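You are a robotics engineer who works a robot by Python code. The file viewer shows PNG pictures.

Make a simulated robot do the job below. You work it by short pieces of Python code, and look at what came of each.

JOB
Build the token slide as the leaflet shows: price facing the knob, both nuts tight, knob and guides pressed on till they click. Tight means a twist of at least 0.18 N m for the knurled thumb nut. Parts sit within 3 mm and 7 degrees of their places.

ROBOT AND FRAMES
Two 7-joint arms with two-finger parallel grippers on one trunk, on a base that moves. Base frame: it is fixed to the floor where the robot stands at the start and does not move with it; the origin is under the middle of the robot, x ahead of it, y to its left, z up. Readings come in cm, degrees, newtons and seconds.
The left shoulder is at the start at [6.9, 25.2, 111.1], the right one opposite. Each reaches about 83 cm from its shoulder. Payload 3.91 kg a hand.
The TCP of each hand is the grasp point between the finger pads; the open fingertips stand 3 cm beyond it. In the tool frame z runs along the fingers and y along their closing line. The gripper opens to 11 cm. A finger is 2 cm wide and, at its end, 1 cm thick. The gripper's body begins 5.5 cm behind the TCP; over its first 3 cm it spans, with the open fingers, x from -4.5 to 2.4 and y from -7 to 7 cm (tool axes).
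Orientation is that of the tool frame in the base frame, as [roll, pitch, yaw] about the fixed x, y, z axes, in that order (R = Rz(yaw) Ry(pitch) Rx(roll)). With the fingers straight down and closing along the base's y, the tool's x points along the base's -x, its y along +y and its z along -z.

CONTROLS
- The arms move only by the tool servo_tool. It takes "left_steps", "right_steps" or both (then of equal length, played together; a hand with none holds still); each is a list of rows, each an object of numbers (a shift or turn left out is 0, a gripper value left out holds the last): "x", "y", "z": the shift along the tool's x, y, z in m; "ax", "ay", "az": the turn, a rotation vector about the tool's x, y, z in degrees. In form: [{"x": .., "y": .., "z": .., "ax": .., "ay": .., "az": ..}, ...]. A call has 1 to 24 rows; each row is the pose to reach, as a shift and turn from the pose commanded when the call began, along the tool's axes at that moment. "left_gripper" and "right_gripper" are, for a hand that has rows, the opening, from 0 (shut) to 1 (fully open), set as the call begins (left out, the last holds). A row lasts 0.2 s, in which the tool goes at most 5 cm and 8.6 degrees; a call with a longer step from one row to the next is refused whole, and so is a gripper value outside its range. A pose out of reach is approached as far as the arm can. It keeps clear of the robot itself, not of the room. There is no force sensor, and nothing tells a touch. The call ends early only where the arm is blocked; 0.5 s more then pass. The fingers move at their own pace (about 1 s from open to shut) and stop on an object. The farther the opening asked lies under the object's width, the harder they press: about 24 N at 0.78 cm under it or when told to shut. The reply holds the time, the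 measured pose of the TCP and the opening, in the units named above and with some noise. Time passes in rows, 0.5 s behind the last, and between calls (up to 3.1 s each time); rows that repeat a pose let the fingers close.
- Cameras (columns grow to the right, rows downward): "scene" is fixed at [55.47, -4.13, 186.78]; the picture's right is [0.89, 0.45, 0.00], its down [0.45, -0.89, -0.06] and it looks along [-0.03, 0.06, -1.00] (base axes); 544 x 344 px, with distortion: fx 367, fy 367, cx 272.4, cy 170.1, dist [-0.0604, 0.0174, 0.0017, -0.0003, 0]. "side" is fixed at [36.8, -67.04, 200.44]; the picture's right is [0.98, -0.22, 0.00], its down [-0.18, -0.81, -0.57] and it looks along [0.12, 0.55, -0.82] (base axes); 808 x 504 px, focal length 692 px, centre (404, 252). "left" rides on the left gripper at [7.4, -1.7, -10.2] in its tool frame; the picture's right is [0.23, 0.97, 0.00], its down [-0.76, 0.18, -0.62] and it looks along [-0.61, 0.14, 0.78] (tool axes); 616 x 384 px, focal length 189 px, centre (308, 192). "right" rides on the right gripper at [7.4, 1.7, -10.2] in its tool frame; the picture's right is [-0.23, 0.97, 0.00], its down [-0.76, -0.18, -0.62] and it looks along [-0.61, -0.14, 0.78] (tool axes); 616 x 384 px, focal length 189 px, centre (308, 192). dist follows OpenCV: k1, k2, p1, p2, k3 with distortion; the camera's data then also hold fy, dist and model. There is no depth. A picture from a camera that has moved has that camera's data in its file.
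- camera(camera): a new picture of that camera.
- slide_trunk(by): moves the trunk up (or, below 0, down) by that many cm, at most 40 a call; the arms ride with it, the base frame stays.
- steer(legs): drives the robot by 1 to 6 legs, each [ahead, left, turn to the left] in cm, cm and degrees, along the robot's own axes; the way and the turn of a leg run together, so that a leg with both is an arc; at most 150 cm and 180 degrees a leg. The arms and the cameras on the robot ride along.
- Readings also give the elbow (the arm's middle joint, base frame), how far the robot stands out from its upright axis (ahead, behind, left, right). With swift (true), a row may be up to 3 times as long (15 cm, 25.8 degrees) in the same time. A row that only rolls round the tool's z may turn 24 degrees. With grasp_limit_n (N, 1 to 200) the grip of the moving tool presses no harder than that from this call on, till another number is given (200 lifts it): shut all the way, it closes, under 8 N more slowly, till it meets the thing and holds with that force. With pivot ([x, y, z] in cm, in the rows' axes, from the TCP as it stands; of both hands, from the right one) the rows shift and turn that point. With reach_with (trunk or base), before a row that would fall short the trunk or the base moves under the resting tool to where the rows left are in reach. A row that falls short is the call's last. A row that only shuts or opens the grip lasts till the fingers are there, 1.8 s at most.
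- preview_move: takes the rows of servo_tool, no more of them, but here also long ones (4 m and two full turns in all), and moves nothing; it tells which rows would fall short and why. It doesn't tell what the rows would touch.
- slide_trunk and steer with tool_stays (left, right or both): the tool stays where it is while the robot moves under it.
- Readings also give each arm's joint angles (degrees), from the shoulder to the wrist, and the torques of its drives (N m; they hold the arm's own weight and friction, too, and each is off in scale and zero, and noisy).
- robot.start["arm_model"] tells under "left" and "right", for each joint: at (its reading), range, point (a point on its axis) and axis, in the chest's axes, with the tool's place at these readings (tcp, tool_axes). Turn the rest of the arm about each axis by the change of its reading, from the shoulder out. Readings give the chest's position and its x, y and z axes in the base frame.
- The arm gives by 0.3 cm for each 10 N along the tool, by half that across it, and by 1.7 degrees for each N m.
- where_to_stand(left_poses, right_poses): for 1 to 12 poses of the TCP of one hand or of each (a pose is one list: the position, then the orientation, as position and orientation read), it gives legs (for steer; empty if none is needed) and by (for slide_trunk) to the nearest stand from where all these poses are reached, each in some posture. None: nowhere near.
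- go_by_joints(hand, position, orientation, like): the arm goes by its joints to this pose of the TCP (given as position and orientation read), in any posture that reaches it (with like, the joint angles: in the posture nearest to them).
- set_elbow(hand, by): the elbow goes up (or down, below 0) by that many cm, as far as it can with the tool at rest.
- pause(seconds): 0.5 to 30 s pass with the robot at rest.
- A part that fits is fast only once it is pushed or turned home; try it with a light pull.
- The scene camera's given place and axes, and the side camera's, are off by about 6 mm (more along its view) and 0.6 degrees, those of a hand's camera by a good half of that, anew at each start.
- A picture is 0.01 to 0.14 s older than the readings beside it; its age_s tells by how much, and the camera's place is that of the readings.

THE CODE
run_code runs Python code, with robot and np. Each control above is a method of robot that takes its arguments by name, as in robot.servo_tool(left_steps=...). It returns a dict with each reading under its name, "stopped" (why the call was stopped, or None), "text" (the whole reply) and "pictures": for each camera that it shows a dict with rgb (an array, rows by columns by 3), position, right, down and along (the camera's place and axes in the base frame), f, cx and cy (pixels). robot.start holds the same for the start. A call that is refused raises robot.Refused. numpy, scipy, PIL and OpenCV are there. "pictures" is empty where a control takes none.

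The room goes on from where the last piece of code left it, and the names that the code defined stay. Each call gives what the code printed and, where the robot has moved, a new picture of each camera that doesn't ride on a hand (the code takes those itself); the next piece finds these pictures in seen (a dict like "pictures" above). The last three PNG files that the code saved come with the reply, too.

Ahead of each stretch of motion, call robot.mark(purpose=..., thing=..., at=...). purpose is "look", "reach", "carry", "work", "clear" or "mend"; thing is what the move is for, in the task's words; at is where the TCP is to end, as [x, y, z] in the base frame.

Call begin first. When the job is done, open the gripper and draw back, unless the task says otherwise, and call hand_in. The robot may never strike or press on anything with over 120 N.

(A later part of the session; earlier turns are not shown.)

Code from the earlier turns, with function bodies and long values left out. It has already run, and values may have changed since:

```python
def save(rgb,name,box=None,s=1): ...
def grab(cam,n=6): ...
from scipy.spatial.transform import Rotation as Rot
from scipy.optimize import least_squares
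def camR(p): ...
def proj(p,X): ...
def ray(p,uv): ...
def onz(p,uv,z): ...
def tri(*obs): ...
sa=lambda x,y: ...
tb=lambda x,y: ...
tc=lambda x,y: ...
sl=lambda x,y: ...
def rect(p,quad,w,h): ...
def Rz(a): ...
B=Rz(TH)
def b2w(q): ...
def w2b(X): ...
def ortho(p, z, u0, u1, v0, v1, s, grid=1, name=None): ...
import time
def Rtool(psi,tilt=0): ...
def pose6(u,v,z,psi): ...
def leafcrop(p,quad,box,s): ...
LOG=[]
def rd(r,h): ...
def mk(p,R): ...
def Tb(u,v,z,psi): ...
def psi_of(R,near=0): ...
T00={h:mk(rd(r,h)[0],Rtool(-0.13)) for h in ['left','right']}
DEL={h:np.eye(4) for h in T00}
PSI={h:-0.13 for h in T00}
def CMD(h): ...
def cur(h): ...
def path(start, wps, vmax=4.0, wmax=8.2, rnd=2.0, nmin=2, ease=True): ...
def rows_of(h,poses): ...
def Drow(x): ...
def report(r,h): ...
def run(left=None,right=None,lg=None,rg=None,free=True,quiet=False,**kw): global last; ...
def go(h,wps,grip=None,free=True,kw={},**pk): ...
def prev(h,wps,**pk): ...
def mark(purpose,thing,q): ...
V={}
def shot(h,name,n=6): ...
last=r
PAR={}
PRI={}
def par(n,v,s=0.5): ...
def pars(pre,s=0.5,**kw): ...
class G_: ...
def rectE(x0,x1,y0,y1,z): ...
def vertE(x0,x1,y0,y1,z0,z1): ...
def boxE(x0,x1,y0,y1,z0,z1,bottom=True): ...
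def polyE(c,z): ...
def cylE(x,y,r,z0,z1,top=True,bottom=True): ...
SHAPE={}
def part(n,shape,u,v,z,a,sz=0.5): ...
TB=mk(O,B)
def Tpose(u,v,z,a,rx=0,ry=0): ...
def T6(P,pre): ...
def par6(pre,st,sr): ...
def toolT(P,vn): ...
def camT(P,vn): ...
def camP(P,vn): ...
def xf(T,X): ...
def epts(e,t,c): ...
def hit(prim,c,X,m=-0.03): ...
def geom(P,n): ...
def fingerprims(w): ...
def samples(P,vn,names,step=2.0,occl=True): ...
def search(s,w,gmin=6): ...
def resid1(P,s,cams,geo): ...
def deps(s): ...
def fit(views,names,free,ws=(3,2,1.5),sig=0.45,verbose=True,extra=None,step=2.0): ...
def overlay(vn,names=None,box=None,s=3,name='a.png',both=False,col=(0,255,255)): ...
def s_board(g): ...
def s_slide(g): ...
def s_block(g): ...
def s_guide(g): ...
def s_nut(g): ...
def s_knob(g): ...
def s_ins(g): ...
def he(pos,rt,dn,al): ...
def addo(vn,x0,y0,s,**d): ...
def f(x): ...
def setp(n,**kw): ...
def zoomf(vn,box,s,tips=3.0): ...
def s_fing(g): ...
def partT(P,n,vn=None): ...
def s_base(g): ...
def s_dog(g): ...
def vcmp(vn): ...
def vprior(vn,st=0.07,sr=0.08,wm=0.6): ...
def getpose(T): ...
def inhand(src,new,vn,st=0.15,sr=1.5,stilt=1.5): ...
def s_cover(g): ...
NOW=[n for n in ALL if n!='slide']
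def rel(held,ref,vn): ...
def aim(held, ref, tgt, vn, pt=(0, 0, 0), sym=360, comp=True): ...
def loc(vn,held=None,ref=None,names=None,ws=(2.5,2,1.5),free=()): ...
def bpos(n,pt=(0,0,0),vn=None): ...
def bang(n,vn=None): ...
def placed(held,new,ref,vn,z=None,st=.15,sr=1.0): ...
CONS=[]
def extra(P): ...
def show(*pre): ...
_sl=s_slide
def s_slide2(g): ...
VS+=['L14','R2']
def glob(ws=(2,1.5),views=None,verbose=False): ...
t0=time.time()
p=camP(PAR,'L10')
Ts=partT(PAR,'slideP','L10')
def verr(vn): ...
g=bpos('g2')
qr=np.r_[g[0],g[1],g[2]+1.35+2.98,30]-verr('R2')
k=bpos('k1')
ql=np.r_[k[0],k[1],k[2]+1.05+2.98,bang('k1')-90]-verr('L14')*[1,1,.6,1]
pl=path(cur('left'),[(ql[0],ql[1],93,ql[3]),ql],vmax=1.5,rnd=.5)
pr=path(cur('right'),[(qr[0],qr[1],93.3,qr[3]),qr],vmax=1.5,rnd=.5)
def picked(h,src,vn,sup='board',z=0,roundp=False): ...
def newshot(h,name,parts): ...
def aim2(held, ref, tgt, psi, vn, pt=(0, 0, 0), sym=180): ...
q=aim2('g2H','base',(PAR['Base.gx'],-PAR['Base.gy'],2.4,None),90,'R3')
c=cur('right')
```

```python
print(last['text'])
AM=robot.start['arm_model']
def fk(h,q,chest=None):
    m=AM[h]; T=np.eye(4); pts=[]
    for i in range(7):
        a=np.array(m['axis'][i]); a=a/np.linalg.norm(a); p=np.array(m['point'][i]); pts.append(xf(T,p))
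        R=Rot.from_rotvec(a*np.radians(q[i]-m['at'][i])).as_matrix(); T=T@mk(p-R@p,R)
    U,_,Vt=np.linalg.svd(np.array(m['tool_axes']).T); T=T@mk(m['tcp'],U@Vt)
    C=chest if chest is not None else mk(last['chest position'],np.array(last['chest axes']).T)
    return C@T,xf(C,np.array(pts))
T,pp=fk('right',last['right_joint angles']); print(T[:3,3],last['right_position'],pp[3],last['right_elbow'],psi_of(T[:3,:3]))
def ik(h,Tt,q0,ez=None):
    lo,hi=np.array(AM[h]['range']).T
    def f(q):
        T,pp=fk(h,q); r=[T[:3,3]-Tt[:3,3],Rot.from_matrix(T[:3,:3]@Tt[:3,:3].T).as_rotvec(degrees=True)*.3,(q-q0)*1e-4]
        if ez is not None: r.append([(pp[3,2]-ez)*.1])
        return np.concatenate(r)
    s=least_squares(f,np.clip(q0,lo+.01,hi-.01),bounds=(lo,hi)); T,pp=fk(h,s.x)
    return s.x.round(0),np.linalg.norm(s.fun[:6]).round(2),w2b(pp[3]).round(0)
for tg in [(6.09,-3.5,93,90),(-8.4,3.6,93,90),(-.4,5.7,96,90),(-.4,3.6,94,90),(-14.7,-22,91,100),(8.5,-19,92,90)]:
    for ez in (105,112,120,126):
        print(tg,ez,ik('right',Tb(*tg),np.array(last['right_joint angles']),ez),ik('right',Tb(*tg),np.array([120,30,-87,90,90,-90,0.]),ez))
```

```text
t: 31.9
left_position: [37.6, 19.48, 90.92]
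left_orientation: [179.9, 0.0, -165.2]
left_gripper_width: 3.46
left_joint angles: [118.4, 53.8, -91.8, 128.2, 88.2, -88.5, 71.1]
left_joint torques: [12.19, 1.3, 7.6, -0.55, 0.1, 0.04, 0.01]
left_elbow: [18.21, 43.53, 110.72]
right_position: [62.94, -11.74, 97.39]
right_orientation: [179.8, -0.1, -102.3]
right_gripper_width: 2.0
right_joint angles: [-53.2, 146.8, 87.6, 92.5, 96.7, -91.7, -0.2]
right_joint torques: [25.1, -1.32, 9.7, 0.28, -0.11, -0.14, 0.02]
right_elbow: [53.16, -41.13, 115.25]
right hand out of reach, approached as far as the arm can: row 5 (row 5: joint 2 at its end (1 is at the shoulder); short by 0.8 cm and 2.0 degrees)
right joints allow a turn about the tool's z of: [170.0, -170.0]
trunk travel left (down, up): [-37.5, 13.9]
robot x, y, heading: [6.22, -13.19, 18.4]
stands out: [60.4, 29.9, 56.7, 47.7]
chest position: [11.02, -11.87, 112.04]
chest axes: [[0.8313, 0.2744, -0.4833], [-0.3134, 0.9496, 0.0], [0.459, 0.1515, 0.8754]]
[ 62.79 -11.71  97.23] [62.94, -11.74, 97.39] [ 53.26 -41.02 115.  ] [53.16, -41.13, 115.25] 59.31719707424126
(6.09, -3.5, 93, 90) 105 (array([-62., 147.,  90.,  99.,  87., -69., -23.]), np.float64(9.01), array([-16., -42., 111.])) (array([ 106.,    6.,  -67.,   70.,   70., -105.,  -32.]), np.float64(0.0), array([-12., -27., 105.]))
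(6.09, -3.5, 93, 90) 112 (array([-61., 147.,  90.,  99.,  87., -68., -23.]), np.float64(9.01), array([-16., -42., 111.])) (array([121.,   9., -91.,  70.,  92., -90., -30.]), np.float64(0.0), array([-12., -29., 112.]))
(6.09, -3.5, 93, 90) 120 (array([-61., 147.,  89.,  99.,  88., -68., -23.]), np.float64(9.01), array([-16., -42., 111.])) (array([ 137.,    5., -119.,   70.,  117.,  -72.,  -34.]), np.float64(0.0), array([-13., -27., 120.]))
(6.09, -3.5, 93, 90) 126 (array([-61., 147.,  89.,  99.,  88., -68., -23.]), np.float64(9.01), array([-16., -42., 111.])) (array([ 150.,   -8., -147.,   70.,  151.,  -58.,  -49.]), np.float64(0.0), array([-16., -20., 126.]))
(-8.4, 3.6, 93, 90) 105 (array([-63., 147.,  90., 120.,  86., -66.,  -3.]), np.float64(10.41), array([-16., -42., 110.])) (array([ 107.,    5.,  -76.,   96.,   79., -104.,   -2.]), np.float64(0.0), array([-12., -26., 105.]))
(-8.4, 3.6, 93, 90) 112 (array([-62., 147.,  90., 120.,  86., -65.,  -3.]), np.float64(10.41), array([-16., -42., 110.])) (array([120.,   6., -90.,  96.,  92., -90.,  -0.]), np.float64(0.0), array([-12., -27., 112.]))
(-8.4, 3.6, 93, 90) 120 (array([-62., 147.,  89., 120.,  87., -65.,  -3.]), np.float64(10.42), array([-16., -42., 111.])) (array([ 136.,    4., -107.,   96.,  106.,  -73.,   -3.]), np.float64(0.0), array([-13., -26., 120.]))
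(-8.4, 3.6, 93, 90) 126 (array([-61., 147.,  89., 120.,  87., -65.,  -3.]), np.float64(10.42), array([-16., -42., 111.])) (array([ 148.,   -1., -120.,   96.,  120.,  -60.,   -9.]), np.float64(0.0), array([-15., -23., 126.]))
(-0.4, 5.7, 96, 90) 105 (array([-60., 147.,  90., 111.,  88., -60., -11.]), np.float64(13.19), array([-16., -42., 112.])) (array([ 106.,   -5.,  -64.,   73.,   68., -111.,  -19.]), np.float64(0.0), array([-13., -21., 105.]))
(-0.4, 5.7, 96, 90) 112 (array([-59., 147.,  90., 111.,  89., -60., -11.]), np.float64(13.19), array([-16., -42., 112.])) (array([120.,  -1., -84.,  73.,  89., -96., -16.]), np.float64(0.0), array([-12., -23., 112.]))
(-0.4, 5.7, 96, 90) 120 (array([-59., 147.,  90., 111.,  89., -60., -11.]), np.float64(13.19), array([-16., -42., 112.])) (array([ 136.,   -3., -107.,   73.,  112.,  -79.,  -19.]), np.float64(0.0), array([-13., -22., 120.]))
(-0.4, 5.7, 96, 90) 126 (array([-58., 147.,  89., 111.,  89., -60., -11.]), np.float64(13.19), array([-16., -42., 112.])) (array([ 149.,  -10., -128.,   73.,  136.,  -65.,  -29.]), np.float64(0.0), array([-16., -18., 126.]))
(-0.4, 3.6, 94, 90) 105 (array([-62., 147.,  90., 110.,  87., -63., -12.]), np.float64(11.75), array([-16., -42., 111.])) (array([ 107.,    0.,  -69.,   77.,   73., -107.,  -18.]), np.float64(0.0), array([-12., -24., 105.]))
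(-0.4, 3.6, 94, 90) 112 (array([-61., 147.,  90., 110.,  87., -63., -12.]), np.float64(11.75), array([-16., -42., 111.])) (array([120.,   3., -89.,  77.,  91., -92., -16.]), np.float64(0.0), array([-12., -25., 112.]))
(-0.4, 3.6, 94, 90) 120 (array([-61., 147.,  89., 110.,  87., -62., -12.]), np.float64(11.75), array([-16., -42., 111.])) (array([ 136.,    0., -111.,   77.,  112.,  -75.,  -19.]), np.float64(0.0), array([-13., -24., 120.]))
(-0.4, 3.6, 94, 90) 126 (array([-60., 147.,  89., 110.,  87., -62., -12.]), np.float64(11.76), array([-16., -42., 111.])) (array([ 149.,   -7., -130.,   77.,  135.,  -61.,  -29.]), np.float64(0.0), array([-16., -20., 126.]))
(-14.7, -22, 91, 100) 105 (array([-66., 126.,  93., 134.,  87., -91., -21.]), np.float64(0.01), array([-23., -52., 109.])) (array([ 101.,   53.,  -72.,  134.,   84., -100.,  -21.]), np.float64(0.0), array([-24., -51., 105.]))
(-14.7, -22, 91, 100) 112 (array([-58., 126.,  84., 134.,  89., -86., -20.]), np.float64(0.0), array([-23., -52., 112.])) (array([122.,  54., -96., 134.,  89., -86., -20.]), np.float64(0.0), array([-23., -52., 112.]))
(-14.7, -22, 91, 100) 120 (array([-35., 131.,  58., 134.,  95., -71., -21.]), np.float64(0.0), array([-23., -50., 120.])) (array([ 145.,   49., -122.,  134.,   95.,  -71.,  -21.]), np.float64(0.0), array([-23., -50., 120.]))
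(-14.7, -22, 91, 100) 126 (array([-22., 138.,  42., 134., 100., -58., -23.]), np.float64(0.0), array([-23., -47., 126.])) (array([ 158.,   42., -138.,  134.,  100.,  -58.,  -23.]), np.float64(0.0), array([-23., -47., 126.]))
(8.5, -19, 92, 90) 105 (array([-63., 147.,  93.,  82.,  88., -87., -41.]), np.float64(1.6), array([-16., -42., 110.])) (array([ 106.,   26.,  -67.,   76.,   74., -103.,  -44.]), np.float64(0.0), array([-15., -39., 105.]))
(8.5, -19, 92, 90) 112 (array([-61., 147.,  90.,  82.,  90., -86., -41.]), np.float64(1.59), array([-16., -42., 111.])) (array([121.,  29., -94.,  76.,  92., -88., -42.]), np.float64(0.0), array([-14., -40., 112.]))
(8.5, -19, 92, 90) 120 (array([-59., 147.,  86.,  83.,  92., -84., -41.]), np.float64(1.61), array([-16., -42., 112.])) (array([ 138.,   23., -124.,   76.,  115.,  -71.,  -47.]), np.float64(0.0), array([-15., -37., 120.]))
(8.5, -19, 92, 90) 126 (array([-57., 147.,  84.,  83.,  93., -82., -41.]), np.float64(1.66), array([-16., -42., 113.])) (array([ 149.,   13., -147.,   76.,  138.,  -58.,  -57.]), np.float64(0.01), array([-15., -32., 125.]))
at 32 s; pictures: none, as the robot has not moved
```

```python
qn=np.array(last['right_joint angles'])
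def simj(a,b,n=11):
    for t in np.linspace(0,1,n):
        T,pp=fk('right',a+(b-a)*t); print('  ',w2b(T[:3,3]).round(1),'tilt',np.degrees(np.arccos(-T[2,2])).round(0),'elb',w2b(pp[3]).round(0),'wr',w2b(pp[5]).round(0))
qa=ik('right',Tb(2,-18.5,103,59),qn,118); print(qa)
for tg,ez in [((6.09,-3.5,103,90),114),((2,-18,103,70),116)]:
    qb=ik('right',Tb(*tg),np.array([120,30,-87,90,90,-90,0.]),ez); print(tg,qb); simj(qa[0],qb[0])
print('direct'); qb=ik('right',Tb(6.09,-3.5,103,90),np.array([120,30,-87,90,90,-90,0.]),114); simj(qn,qb[0])
save(seen['side']['rgb'],'a.png',s=1.8)
```

```text
(array([-47., 146.,  89.,  92., 102., -96.,  -1.]), np.float64(0.0), array([-17., -43., 118.]))
(6.09, -3.5, 103, 90) (array([ 123.,    7.,  -75.,   66.,   87., -105.,  -31.]), np.float64(0.0), array([-12., -27., 114.]))
   [  1.9 -17.9 103.2] tilt 1.0 elb [-17. -42. 118.] wr [  2. -18. 122.]
   [  3.5 -34.6 108.7] tilt 10.0 elb [-24. -49. 123.] wr [  2. -32. 127.]
   [ -0.6 -49.8 111.6] tilt 12.0 elb [-32. -54. 123.] wr [ -3. -47. 130.]
   [ -7.  -60.6 109. ] tilt 8.0 elb [-39. -58. 119.] wr [ -9. -59. 128.]
   [-11.1 -64.7 101.4] tilt 10.0 elb [-42. -60. 112.] wr [-13. -67. 120.]
   [-10.2 -61.8  92.5] tilt 21.0 elb [-41. -59. 104.] wr [-12. -68. 110.]
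   [ -4.9 -52.7  86.7] tilt 31.0 elb [-36. -56.  98.] wr [ -6. -63. 103.]
   [  1.7 -39.8  86.1] tilt 36.0 elb [-27. -50.  96.] wr [  3. -51. 101.]
   [  6.3 -25.7  90.3] tilt 33.0 elb [-19. -44.  99.] wr [ 10. -36. 106.]
   [  7.5 -13.1  96.8] tilt 20.0 elb [-13. -36. 105.] wr [ 11. -19. 115.]
   [  6.3  -3.5 103.5] tilt 1.0 elb [-12. -28. 114.] wr [  6.  -4. 122.]
(2, -18, 103, 70) (array([ 128.,   34.,  -84.,   92.,   98., -100.,  -11.]), np.float64(0.0), array([-16., -42., 116.]))
   [  1.9 -17.9 103.2] tilt 1.0 elb [-17. -42. 118.] wr [  2. -18. 122.]
   [  2.9 -31.7 108.3] tilt 11.0 elb [-23. -48. 124.] wr [  1. -29. 127.]
   [ -0.3 -44.6 111.8] tilt 14.0 elb [-30. -53. 125.] wr [ -2. -40. 130.]
   [ -5.6 -54.2 111.3] tilt 11.0 elb [-37. -56. 123.] wr [ -8. -51. 130.]
   [ -9.7 -59.  106.9] tilt 6.0 elb [-42. -59. 118.] wr [-12. -59. 126.]
   [-10.5 -58.4 100.7] tilt 11.0 elb [-42. -60. 112.] wr [-12. -62. 119.]
   [ -7.7 -52.9  95.7] tilt 20.0 elb [-39. -59. 106.] wr [ -9. -59. 114.]
   [ -3.4 -44.   94. ] tilt 25.0 elb [-33. -56. 103.] wr [ -4. -52. 111.]
   [  0.2 -33.9  95.7] tilt 24.0 elb [-26. -53. 104.] wr [  1. -42. 113.]
   [  1.8 -24.6  99.2] tilt 16.0 elb [-20. -48. 109.] wr [  3. -30. 117.]
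   [  2.  -18.  103.2] tilt 1.0 elb [-16. -42. 116.] wr [  2. -18. 122.]
direct
   [  2.5 -17.3  97.2] tilt 1.0 elb [-16. -42. 115.] wr [  2. -17. 116.]
   [  4.8 -34.7 103.5] tilt 12.0 elb [-22. -49. 121.] wr [  3. -31. 122.]
   [  0.8 -50.5 107.6] tilt 14.0 elb [-31. -54. 122.] wr [ -1. -46. 126.]
   [ -6.2 -61.6 106. ] tilt 9.0 elb [-38. -58. 119.] wr [ -8. -59. 125.]
   [-11.2 -65.8  99. ] tilt 5.0 elb [-42. -60. 112.] wr [-13. -67. 118.]
   [-10.8 -62.7  90.3] tilt 17.0 elb [-41. -59. 104.] wr [-12. -68. 108.]
   [ -5.7 -53.4  84.5] tilt 29.0 elb [-36. -56.  98.] wr [ -6. -62. 101.]
   [  1.2 -40.2  84.2] tilt 35.0 elb [-28. -51.  96.] wr [  3. -51. 100.]
   [  6.1 -25.9  88.9] tilt 32.0 elb [-20. -44.  98.] wr [  9. -36. 105.]
   [  7.6 -13.2  96.2] tilt 20.0 elb [-14. -36. 105.] wr [ 11. -19. 114.]
   [  6.3  -3.5 103.5] tilt 1.0 elb [-12. -28. 114.] wr [  6.  -4. 122.]
at 32 s; pictures: a.png
```

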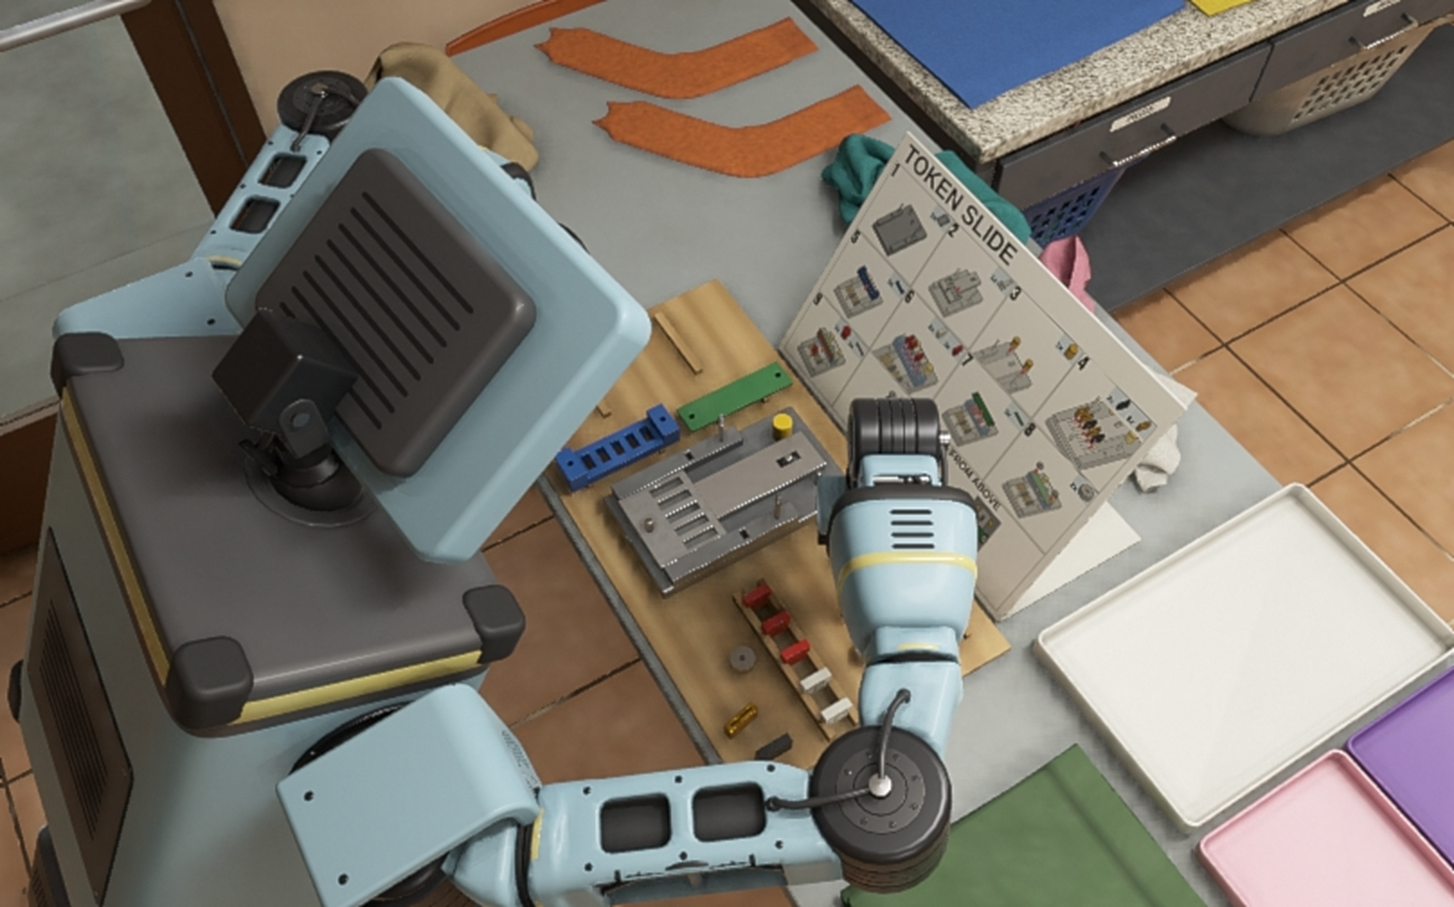

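```python
def chk(a,b):
    Ts=[fk('right',a+(b-a)*t) for t in np.linspace(0,1,17)]; Pp=np.array([T[:3,3] for T,_ in Ts]); d=Pp[-1]-Pp[0]
    t=np.clip((Pp-Pp[0])@d/(d@d+1e-9),0,1); dev=np.linalg.norm(Pp-Pp[0]-np.outer(t,d),axis=1).max()
    return dev,min(Pp[0,2],Pp[-1,2])-Pp[:,2].min(),np.linalg.norm(np.diff(Pp,axis=0),axis=1).sum(),max(np.degrees(np.arccos(-T[2,2])) for T,_ in Ts)
cand=[(u,v,z) for u in (-2,-8,-14,-20) for v in (-22,-30,-38,-46) for z in (104,110)]
As=[(c_,ez,ik('right',Tb(*c_,60),qn,ez)) for c_ in cand for ez in (112,118)]
Bs=[(c_,ez,ik('right',Tb(*c_,75),np.array([120,50,-87,110,90,-90,0.]),ez)) for c_ in cand+[(2,-12,104),(-4,-12,104)] for ez in (116,122)]
res=[]
for a in As:
    if a[2][1]>.1: continue
    for b in Bs:
        if b[2][1]>.1 or abs(a[0][2]-b[0][2])>7: continue
        dev,sink,L,tl=chk(a[2][0],b[2][0])
        if dev<19 and sink<4.5: res.append((np.linalg.norm(np.array(a[0])-[2.6,-17.3,97.4])+L+np.linalg.norm(np.array(b[0])-[6,-3.5,97]),a,b,dev,sink,tl))
res.sort(key=lambda x:x[0])
for x in res[:8]: print(round(x[0]),x[1][:2],x[1][2][0],x[2][:2],x[2][2][0],np.round(x[3:],1))
```

```text
78 ((-20, -38, 104), 118) [ 28. 100.  22. 135. 112. -97. -12.] ((-14, -30, 104), 116) [ 136.   66.  -85.  128.  108. -101.  -11.] [ 2.3  2.1 13.1]
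78 ((-20, -30, 104), 118) [-27. 108.  81. 139. 114. -97.   8.] ((-14, -22, 104), 122) [ 149.   52. -100.  128.  113.  -90.   -1.] [ 5.7  2.2 25.6]
78 ((-20, -38, 104), 118) [ 28. 100.  22. 135. 112. -97. -12.] ((-8, -22, 104), 116) [ 129.   48.  -81.  116.  104. -102.   -5.] [ 3.8  3.2 19.5]
79 ((-20, -38, 104), 118) [ 28. 100.  22. 135. 112. -97. -12.] ((-8, -22, 104), 122) [ 147.   48. -102.  116.  110.  -90.   -9.] [ 3.3  3.1 23.5]
79 ((-20, -38, 104), 118) [ 28. 100.  22. 135. 112. -97. -12.] ((-14, -22, 104), 116) [ 130.   52.  -78.  128.  108. -101.    3.] [ 2.8  2.6 18. ]
79 ((-20, -38, 104), 118) [ 28. 100.  22. 135. 112. -97. -12.] ((-14, -22, 104), 122) [ 149.   52. -100.  128.  113.  -90.   -1.] [ 2.6  2.4 21.6]
79 ((-20, -30, 104), 118) [-27. 108.  81. 139. 114. -97.   8.] ((-20, -22, 104), 122) [151.  56. -97. 139. 116. -89.   7.] [ 4.9  1.4 23.4]
79 ((-20, -38, 104), 118) [ 28. 100.  22. 135. 112. -97. -12.] ((-20, -30, 104), 116) [ 140.   72.  -85.  139.  113. -101.   -5.] [ 1.7  1.6 10.7]
at 32 s; pictures: none, as the robot has not moved
```

```python
def resync(h,r=None):
    p,R=rd(r or last,h); ps=psi_of(R,PSI[h]); DEL[h]=np.linalg.inv(T00[h])@mk(p,Rtool(ps)); PSI[h]=ps
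resync('right'); V.pop('R4')
A_=(-18,-31,104.5,60)
qa=ik('right',Tb(*A_),qn,118); print(qa)
for B_ in [(-8,-20,104.5,75),(-4,-18,104.5,75),(0,-14,104.5,80),(-12,-22,104.5,75)]:
    for ez in (118,122):
        qb=ik('right',Tb(*B_),np.array([120,50,-87,110,90,-90,0.]),ez); print(B_,ez,qb[0],np.round(chk(qa[0],qb[0]),1))
mark('mend','guide',A_)
prev('right',[(-3,-21,102,60),A_])
```

```text
(array([-27., 108.,  80., 135., 113., -98.,   4.]), np.float64(0.0), array([-34., -57., 118.]))
(-8, -20, 104.5, 75) 118 [134.  45. -86. 115. 106. -99.  -4.] [ 8.2  3.9 32.  26.3]
(-8, -20, 104.5, 75) 122 [145.  45. -99. 115. 111. -91.  -6.] [ 7.2  3.6 30.9 29.9]
(-4, -18, 104.5, 75) 118 [133.  39. -86. 105. 104. -99.  -7.] [ 9.6  5.  38.3 30.1]
(-4, -18, 104.5, 75) 122 [143.  38. -99. 105. 110. -91. -10.] [ 8.4  4.6 37.2 34.2]
(0, -14, 104.5, 80) 118 [132.  30. -86.  93. 102. -99. -15.] [11.4  6.4 47.  35.5]
(0, -14, 104.5, 80) 122 [141.  29. -99.  93. 109. -91. -17.] [10.1  6.  45.5 39.6]
(-12, -22, 104.5, 75) 118 [136.  51. -85. 124. 109. -99.  -1.] [ 7.1  3.  26.5 23. ]
(-12, -22, 104.5, 75) 122 [ 148.   51. -100.  124.  112.  -91.   -4.] [ 6.4  2.8 25.8 26. ]
every row is in reach
at 32 s; pictures: scene, side
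```

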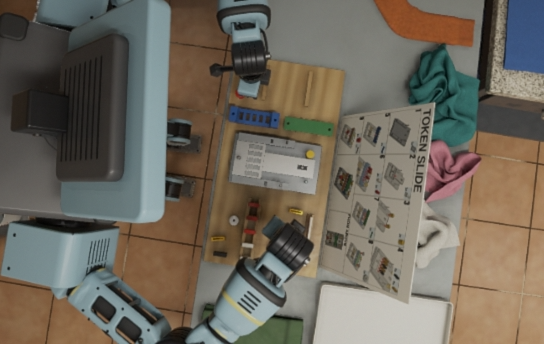

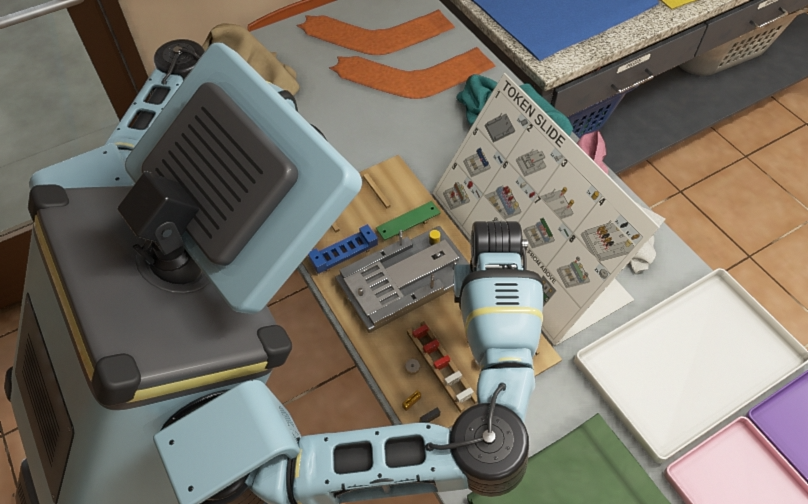

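```python
go('right',[(-3,-21,102,60),A_],vmax=4,rnd=4)
print(last['text'].split('right_elbow')[1][:300])
qa=np.array(last['right_joint angles'])
for B_ in [(-8,-20,104.5,75),(-4,-18,104.5,75),(0,-14,104.5,80),(-12,-22,104.5,75)]:
    for ez in (118,122):
        qb=ik('right',Tb(*B_),np.array([120,50,-87,110,90,-90,0.]),ez); print(B_,ez,qb[0],np.round(chk(qa,qb[0]),1))
```

```text
right t 33.9 cmd [-18.  -31.  104.5  60. ] err [-0.03  0.13  0.02] rot [-0.05 -0.09 -0.2 ] w 2.0 
   q [-38.1, 108.2, 91.7, 135.5, 112.1, -101.1, 6.1] tq [13.36, 3.76, 7.29, -1.21, 0.01, -0.29, 0.02] elb [-33. -57. 116.]
: [41.8, -60.63, 116.28]
right joints allow a turn about the tool's z of: [170.0, -180.0]
trunk travel left (down, up): [-37.5, 13.9]
robot x, y, heading: [6.21, -13.19, 18.4]
stands out: [44.7, 29.9, 56.8, 62.4]
chest position: [11.01, -11.87, 112.07]
chest axes: [[0.8315, 0.2746, -0.4829], [-0.313
code34:5: RuntimeWarning: invalid value encountered in arccos
  return dev,min(Pp[0,2],Pp[-1,2])-Pp[:,2].min(),np.linalg.norm(np.diff(Pp,axis=0),axis=1).sum(),max(np.degrees(np.arccos(-T[2,2])) for T,_ in Ts)
(-8, -20, 104.5, 75) 118 [134.  45. -86. 115. 106. -99.  -4.] [ 9.   4.1 33.9  nan]
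(-8, -20, 104.5, 75) 122 [145.  45. -99. 115. 111. -91.  -6.] [ 8.   3.6 32.6  nan]
(-4, -18, 104.5, 75) 118 [133.  39. -86. 105. 104. -99.  -7.] [10.5  5.  40.4  nan]
(-4, -18, 104.5, 75) 122 [143.  38. -99. 105. 110. -91. -10.] [ 9.2  4.6 39.2  nan]
(0, -14, 104.5, 80) 118 [132.  30. -86.  93. 102. -99. -15.] [12.4  6.6 49.7  nan]
(0, -14, 104.5, 80) 122 [141.  29. -99.  93. 109. -91. -17.] [11.   6.2 48.   nan]
(-12, -22, 104.5, 75) 118 [136.  51. -85. 124. 109. -99.  -1.] [ 7.9  2.9 28.1  nan]
(-12, -22, 104.5, 75) 122 [ 148.   51. -100.  124.  112.  -91.   -4.] [ 7.1  2.9 27.3  nan]
at 34 s; pictures: scene, side
```

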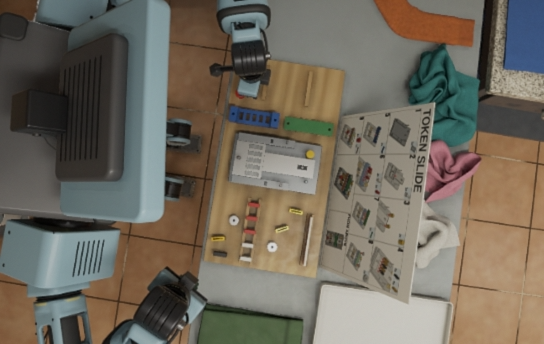

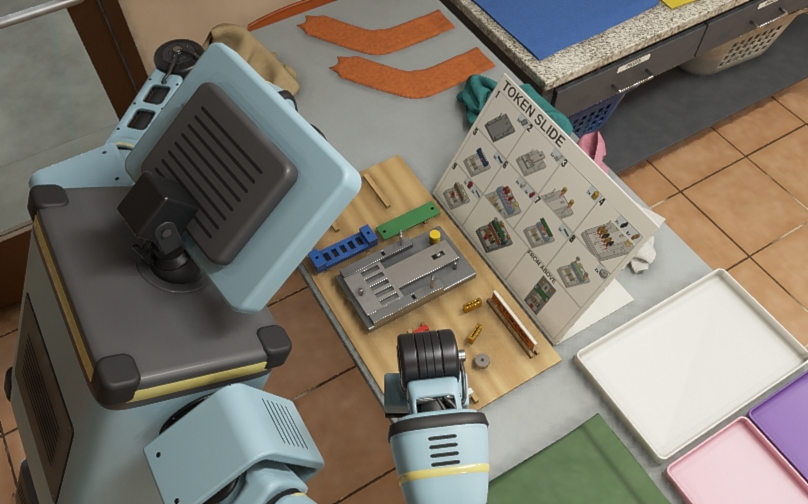

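```python
B_=(-7,-19.5,104.5,75); p6=pose6(*B_); qb=ik('right',Tb(*B_),np.array([120,50,-87,110,90,-90,0.]),119); print(qb)
mark('mend','guide',B_)
try:
    r=robot.go_by_joints(hand='right',position=p6[:3],orientation=p6[3:],like=[float(x) for x in qb[0]]); last=r; LOG.append(r)
    print(r['text']); DEL['right']=np.linalg.inv(T00['right'])@Tb(*B_); PSI['right']=75; report(r,'right')
    prev('right',[(3,-8,99,88),(6.09,-3.51,95.56,90),(6.09,-3.51,92.5,90),(6,-3.5,99,90),(-.4,5.7,99,90),(-8.4,3.6,93,90)])
except robot.Refused as e: print('refused',e)
```

```text
(array([136.,  44., -89., 113., 107., -97.,  -5.]), np.float64(0.0), array([-20., -47., 119.]))
refused it found no way there; nothing moved
at 34 s; pictures: scene, side
```

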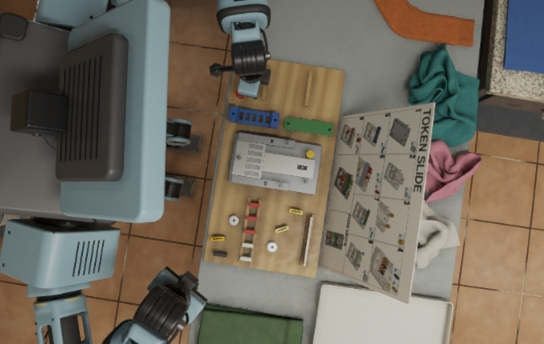

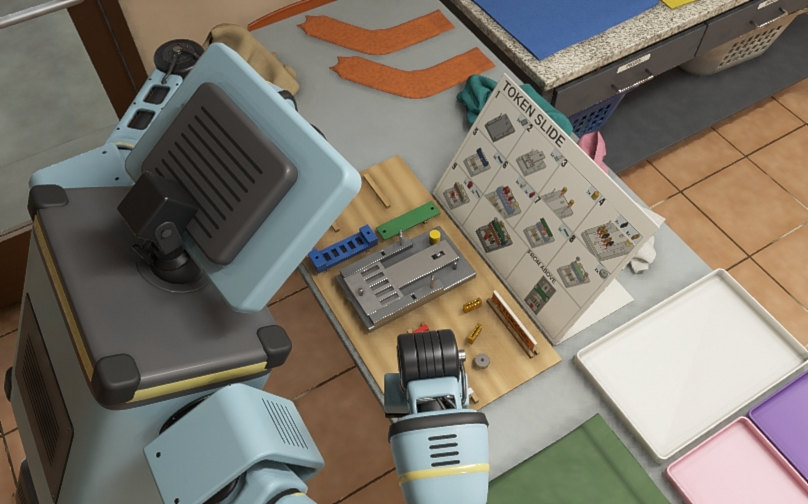

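```python
done=False
for B_,ez in [((-12,-22,104.5,72),117),((-14,-26,104.5,68),116),((-16,-29,104.5,64),116),((-18,-31,104.5,60),116)]:
    p6=pose6(*B_); qb=ik('right',Tb(*B_),np.array([130,60,-87,120,100,-95,0.]),ez); print(B_,qb,np.round(chk(qa,qb[0]),1))
    mark('mend','guide',B_)
    try:
        r=robot.go_by_joints(hand='right',position=p6[:3],orientation=p6[3:],like=[float(x) for x in qb[0]]); last=r; LOG.append(r); done=True
        print(r['text']); DEL['right']=np.linalg.inv(T00['right'])@Tb(*B_); PSI['right']=B_[3]; report(r,'right'); break
    except robot.Refused as e: print('refused',e)
if done: prev('right',[(3,-8,99,88),(6.09,-3.51,95.56,90),(6.09,-3.51,92.5,90),(6,-3.5,99,90),(-.4,5.7,99,90),(-8.4,3.6,93,90)])
```

```text
(-12, -22, 104.5, 72) (array([ 132.,   51.,  -82.,  124.,  108., -101.,    3.]), np.float64(0.0), array([-23., -50., 117.])) [ 8.1  3.2 28.4  nan]
refused it found no way there; nothing moved
(-14, -26, 104.5, 68) (array([ 132.,   59.,  -80.,  128.,  109., -102.,    4.]), np.float64(0.0), array([-26., -53., 116.])) [ 8.   2.6 23.8  nan]
refused it found no way there; nothing moved
(-16, -29, 104.5, 64) (array([ 135.,   66.,  -82.,  132.,  110., -102.,    4.]), np.float64(0.0), array([-30., -56., 116.])) [ 7.8  2.  19.9  nan]
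refused it found no way there; nothing moved
(-18, -31, 104.5, 60) (array([ 140.,   72.,  -86.,  135.,  112., -102.,    6.]), np.float64(0.0), array([-33., -57., 116.])) [ 7.6  1.5 17.   nan]
refused it found no way there; nothing moved
at 34 s; pictures: scene, side
```

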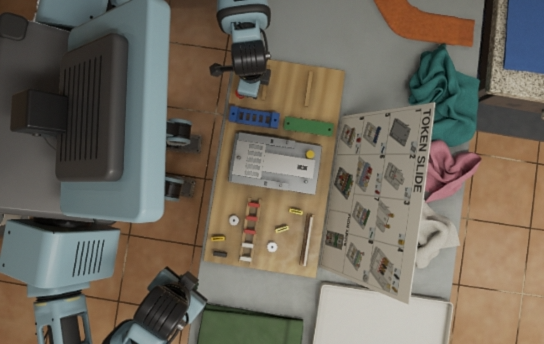

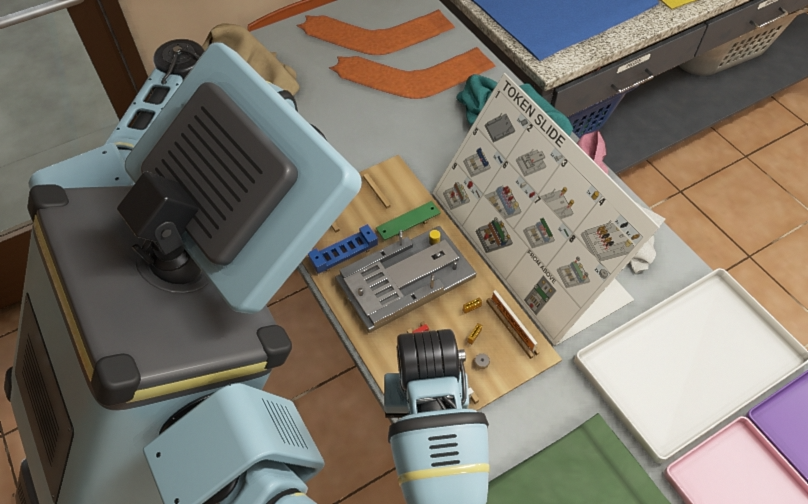

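```python
def simj(a,b,n=11):
    for t in np.linspace(0,1,n):
        q=a+(b-a)*t; T,pp=fk('right',q); print('  ',q.round(0),w2b(T[:3,3]).round(1),'tilt',np.degrees(np.arccos(min(1,-T[2,2]))).round(0),'elb',w2b(pp[3]).round(0),'wr',w2b(pp[5]).round(0))
simj(qa,qb[0])
prev('right',[(3,-8,99,88),(6.09,-3.51,95.56,90)])
prev('right',[(-8.4,3.6,96,90)])
print(robot.where_to_stand(right_poses=[pose6(6.09,-3.51,95.56,90),pose6(-.4,5.7,96,90)])['text'])
```

```text
[ -38.  108.   92.  136.  112. -101.    6.] [-18.2 -30.8 104.4] tilt 0.0 elb [-33. -57. 116.] wr [-18. -31. 123.]
   [ -20.  105.   74.  135.  112. -101.    6.] [-18.7 -33.8 105. ] tilt 3.0 elb [-36. -58. 118.] wr [-19. -33. 124.]
   [  -2.  101.   56.  135.  112. -101.    6.] [-19.4 -36.2 105.2] tilt 3.0 elb [-39. -59. 118.] wr [-20. -35. 124.]
   [  15.   97.   38.  135.  112. -101.    6.] [-20.1 -37.7 104.9] tilt 1.0 elb [-41. -59. 116.] wr [-20. -38. 124.]
   [  33.   94.   21.  135.  112. -101.    6.] [-20.5 -38.2 104.2] tilt 3.0 elb [-43. -59. 115.] wr [-21. -39. 123.]
   [  51.   90.    3.  135.  112. -102.    6.] [-20.5 -37.7 103.5] tilt 7.0 elb [-42. -60. 112.] wr [-21. -40. 122.]
   [  69.   86.  -15.  135.  112. -102.    6.] [-20.  -36.4 103. ] tilt 9.0 elb [-41. -59. 111.] wr [-20. -39. 122.]
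   [  87.   83.  -33.  135.  112. -102.    6.] [-19.4 -34.6 102.9] tilt 10.0 elb [-39. -59. 110.] wr [-19. -38. 122.]
   [ 104.   79.  -50.  135.  112. -102.    6.] [-18.8 -32.8 103.2] tilt 9.0 elb [-36. -59. 111.] wr [-19. -36. 122.]
   [ 122.   76.  -68.  135.  112. -102.    6.] [-18.3 -31.5 103.7] tilt 6.0 elb [-34. -58. 113.] wr [-18. -33. 123.]
   [ 140.   72.  -86.  135.  112. -102.    6.] [-18.  -31.1 104.6] tilt 0.0 elb [-33. -57. 116.] wr [-18. -31. 124.]
right hand would fall short: row 7, 8, 9, 10, 11 (row 7: joint 2 at its end (1 is at the shoulder); short by 2.9 cm and 3.0 degrees; another posture of the arm reaches the last pose; with reach_with the robot looks for a place from which the rows are in reach)
right hand would fall short: row 6, 7, 8, 9, 10, 11 (row 6: joint 2 at its end (1 is at the shoulder); short by 0.5 cm and 1.0 degrees; another posture of the arm reaches the last pose; with reach_with the robot looks for a place from which the rows are in reach)
legs: [[7.5, 0.0, 0.0]]
by: 0.0
at 34 s; pictures: scene, side
```

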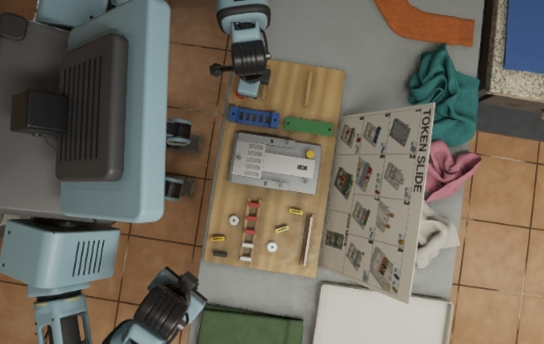

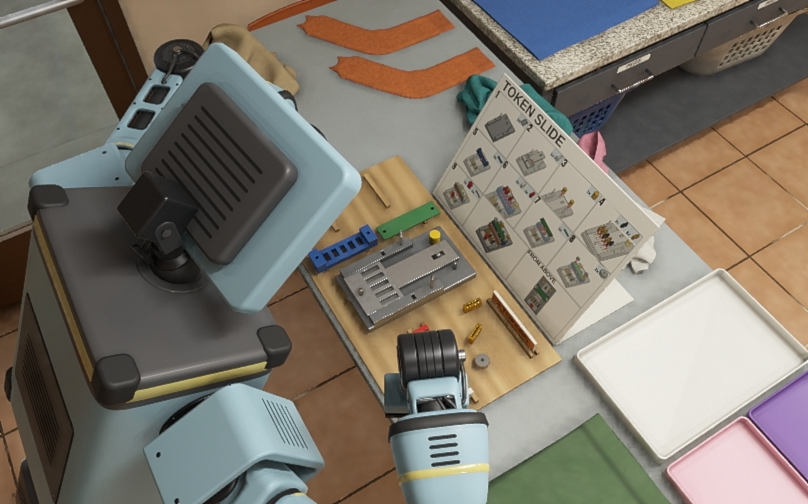

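```python
def level(q):
    # posture with the same j1, j2 and a level tool
    q=np.array(q,float); lo,hi=np.array(AM['right']['range']).T
    def f(x):
        T,_=fk('right',np.r_[q[:2],x]); return np.r_[Rot.from_matrix(T[:3,:3]@Rtool(60).T).as_rotvec(degrees=True),T[2,3]-104.5,(x-q[2:])*.02]
    x=least_squares(f,q[2:]).x; q=np.r_[q[:2],x]; return q,w2b(fk('right',q)[0][:3,3])
done=False
for q in [(104,79,-50,130,112,-102,6),(87,83,-33,130,112,-102,6),(69,85,-15,130,112,-102,6)]:
    ql,pb=level(q); B_=(*pb.round(1),60); p6=pose6(*B_); print(ql.round(0),B_); simj(qa,ql,5)
    mark('mend','guide',B_)
    try:
        r=robot.go_by_joints(hand='right',position=p6[:3],orientation=p6[3:],like=[float(x) for x in ql]); last=r; LOG.append(r); done=True
        print(r['text']); DEL['right']=np.linalg.inv(T00['right'])@Tb(*B_); PSI['right']=B_[3]; report(r,'right'); break
    except robot.Refused as e: print('refused',e)
if done: prev('right',[(3,-8,99,88),(6.09,-3.51,95.56,90),(6.09,-3.51,92.5,90),(6,-3.5,99,90),(-.4,5.7,99,90),(-8.4,3.6,93,90)])
```

```text
[ 104.   79.  -46.  137.  111. -112.    0.] (np.float64(-20.1), np.float64(-35.6), np.float64(104.5), 60)
   [ -38.  108.   92.  136.  112. -101.    6.] [-18.2 -30.8 104.4] tilt 0.0 elb [-33. -57. 116.] wr [-18. -31. 123.]
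   [  -3.  101.   57.  136.  112. -104.    5.] [-19.8 -36.8 105.6] tilt 5.0 elb [-39. -59. 118.] wr [-20. -35. 125.]
   [  33.   94.   23.  136.  111. -107.    3.] [-21.4 -39.4 105. ] tilt 1.0 elb [-43. -59. 115.] wr [-22. -39. 124.]
   [  68.   86.  -11.  136.  111. -109.    2.] [-21.3 -38.3 104. ] tilt 2.0 elb [-41. -59. 111.] wr [-21. -39. 123.]
   [ 104.   79.  -46.  137.  111. -112.    0.] [-20.1 -35.6 104.5] tilt 0.0 elb [-36. -59. 111.] wr [-20. -36. 123.]
refused it found no way there; nothing moved
[  87.   83.  -27.  138.  112. -113.   -2.] (np.float64(-21.8), np.float64(-37.1), np.float64(104.5), 60)
   [ -38.  108.   92.  136.  112. -101.    6.] [-18.2 -30.8 104.4] tilt 0.0 elb [-33. -57. 116.] wr [-18. -31. 123.]
   [  -7.  102.   62.  136.  112. -104.    4.] [-19.8 -36.2 105.7] tilt 5.0 elb [-38. -58. 118.] wr [-20. -34. 125.]
   [  24.   96.   32.  137.  112. -107.    2.] [-21.7 -39.1 105.5] tilt 4.0 elb [-42. -59. 116.] wr [-22. -38. 124.]
   [  56.   89.    2.  138.  112. -110.   -0.] [-22.4 -39.1 104.6] tilt 0.0 elb [-42. -60. 112.] wr [-22. -39. 124.]
   [  87.   83.  -27.  138.  112. -113.   -2.] [-21.8 -37.1 104.5] tilt 0.0 elb [-39. -59. 111.] wr [-22. -37. 123.]
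t: 39.2
left_position: [37.61, 19.51, 90.91]
left_orientation: [-180.0, 0.0, -165.1]
left_gripper_width: 3.46
left_joint angles: [118.4, 53.9, -92.1, 128.1, 88.1, -88.2, 71.0]
left_joint torques: [12.91, 0.71, 7.86, -0.68, 0.2, -0.12, 0.04]
left_elbow: [17.83, 43.45, 110.76]
right_position: [46.03, -38.23, 104.4]
right_orientation: [-180.0, -0.1, -101.7]
right_gripper_width: 2.0
right_joint angles: [84.0, 82.3, -24.3, 138.5, 111.5, -113.7, -2.0]
right_joint torques: [9.69, 6.2, 7.08, -0.75, -0.12, -0.29, 0.03]
right_elbow: [36.7, -64.68, 110.26]
trunk travel left (down, up): [-37.5, 13.9]
robot x, y, heading: [6.21, -13.19, 18.4]
stands out: [44.7, 29.9, 56.8, 65.3]
chest position: [11.09, -11.84, 112.24]
chest axes: [[0.8319, 0.2747, -0.4821], [-0.3135, 0.9496, 0.0], [0.4578, 0.1511, 0.8761]]
right t 39.2 cmd [-21.8 -37.1 104.5  60. ] err [-0.01 -0.04 -0.1 ] rot [-0.09  0.05 -0.1 ] w 2.0 
   q [84.0, 82.3, -24.3, 138.5, 111.5, -113.7, -2.0] tq [9.69, 6.2, 7.08, -0.75, -0.12, -0.29, 0.03] elb [-39. -59. 110.]
every row is in reach
at 39 s; pictures: scene, side
```

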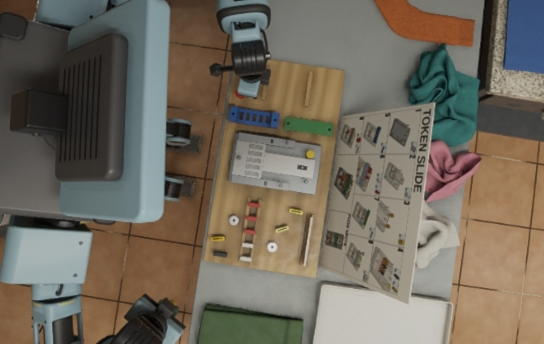

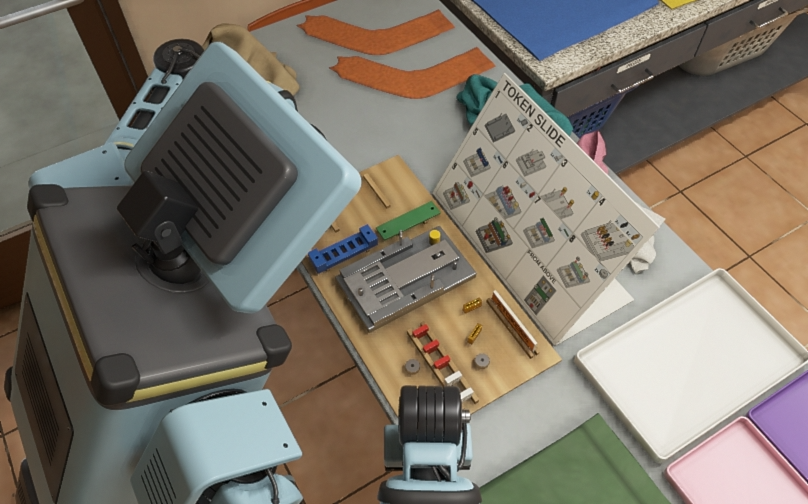

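```python
q=aim2('g2H','base',(PAR['Base.gx'],-PAR['Base.gy'],2.4,None),90,'R3'); print(q)
mark('carry','guide',q)
go('right',[(3,-12,99.5,84),(q[0],q[1]-.3,97.5,89.5),q],vmax=4,rnd=4)
print([l for l in last['text'].split('\n') if 'reach' in l or 'allow' in l])
newshot('right','R4',NOW+['g2H']); loc('R4',None); print(rel('g2H','base','R4'))
overlay('R4',s=2.6,name='a.png',both=True);
```

```text
[ 6.09 -3.51 95.56 90.  ]
right t 42.3 cmd [ 6.09 -3.51 95.56 90.  ] err [ 0.1  -0.17 -0.03] rot [ 0.1 -0.2  0.1] w 2.0 
   q [118.4, 9.2, -82.8, 69.9, 86.9, -96.3, -29.7] tq [26.07, -2.16, 9.32, 0.68, -0.06, -0.15, -0.06] elb [-12. -29. 111.]
["right joints allow a turn about the tool's z of: [200.0, -140.0]"]
n 295 med|e| 0.52 {'R4': 0.52}
   vR4 x=1.161(10) y=-0.341(13) z=1.175(22) ax=0.621(69) ay=0.174(73) az=-0.587(32)
R4 vision-cmd [ 0.34 -1.16 -1.17 -0.17 -0.62  0.59] meas-cmd [ 0.1  -0.17 -0.03  0.1  -0.2   0.1 ]
[ 6.89 -4.78  1.23 60.68 -0.63 -0.16]
at 42 s; pictures: scene, side, a.png
```

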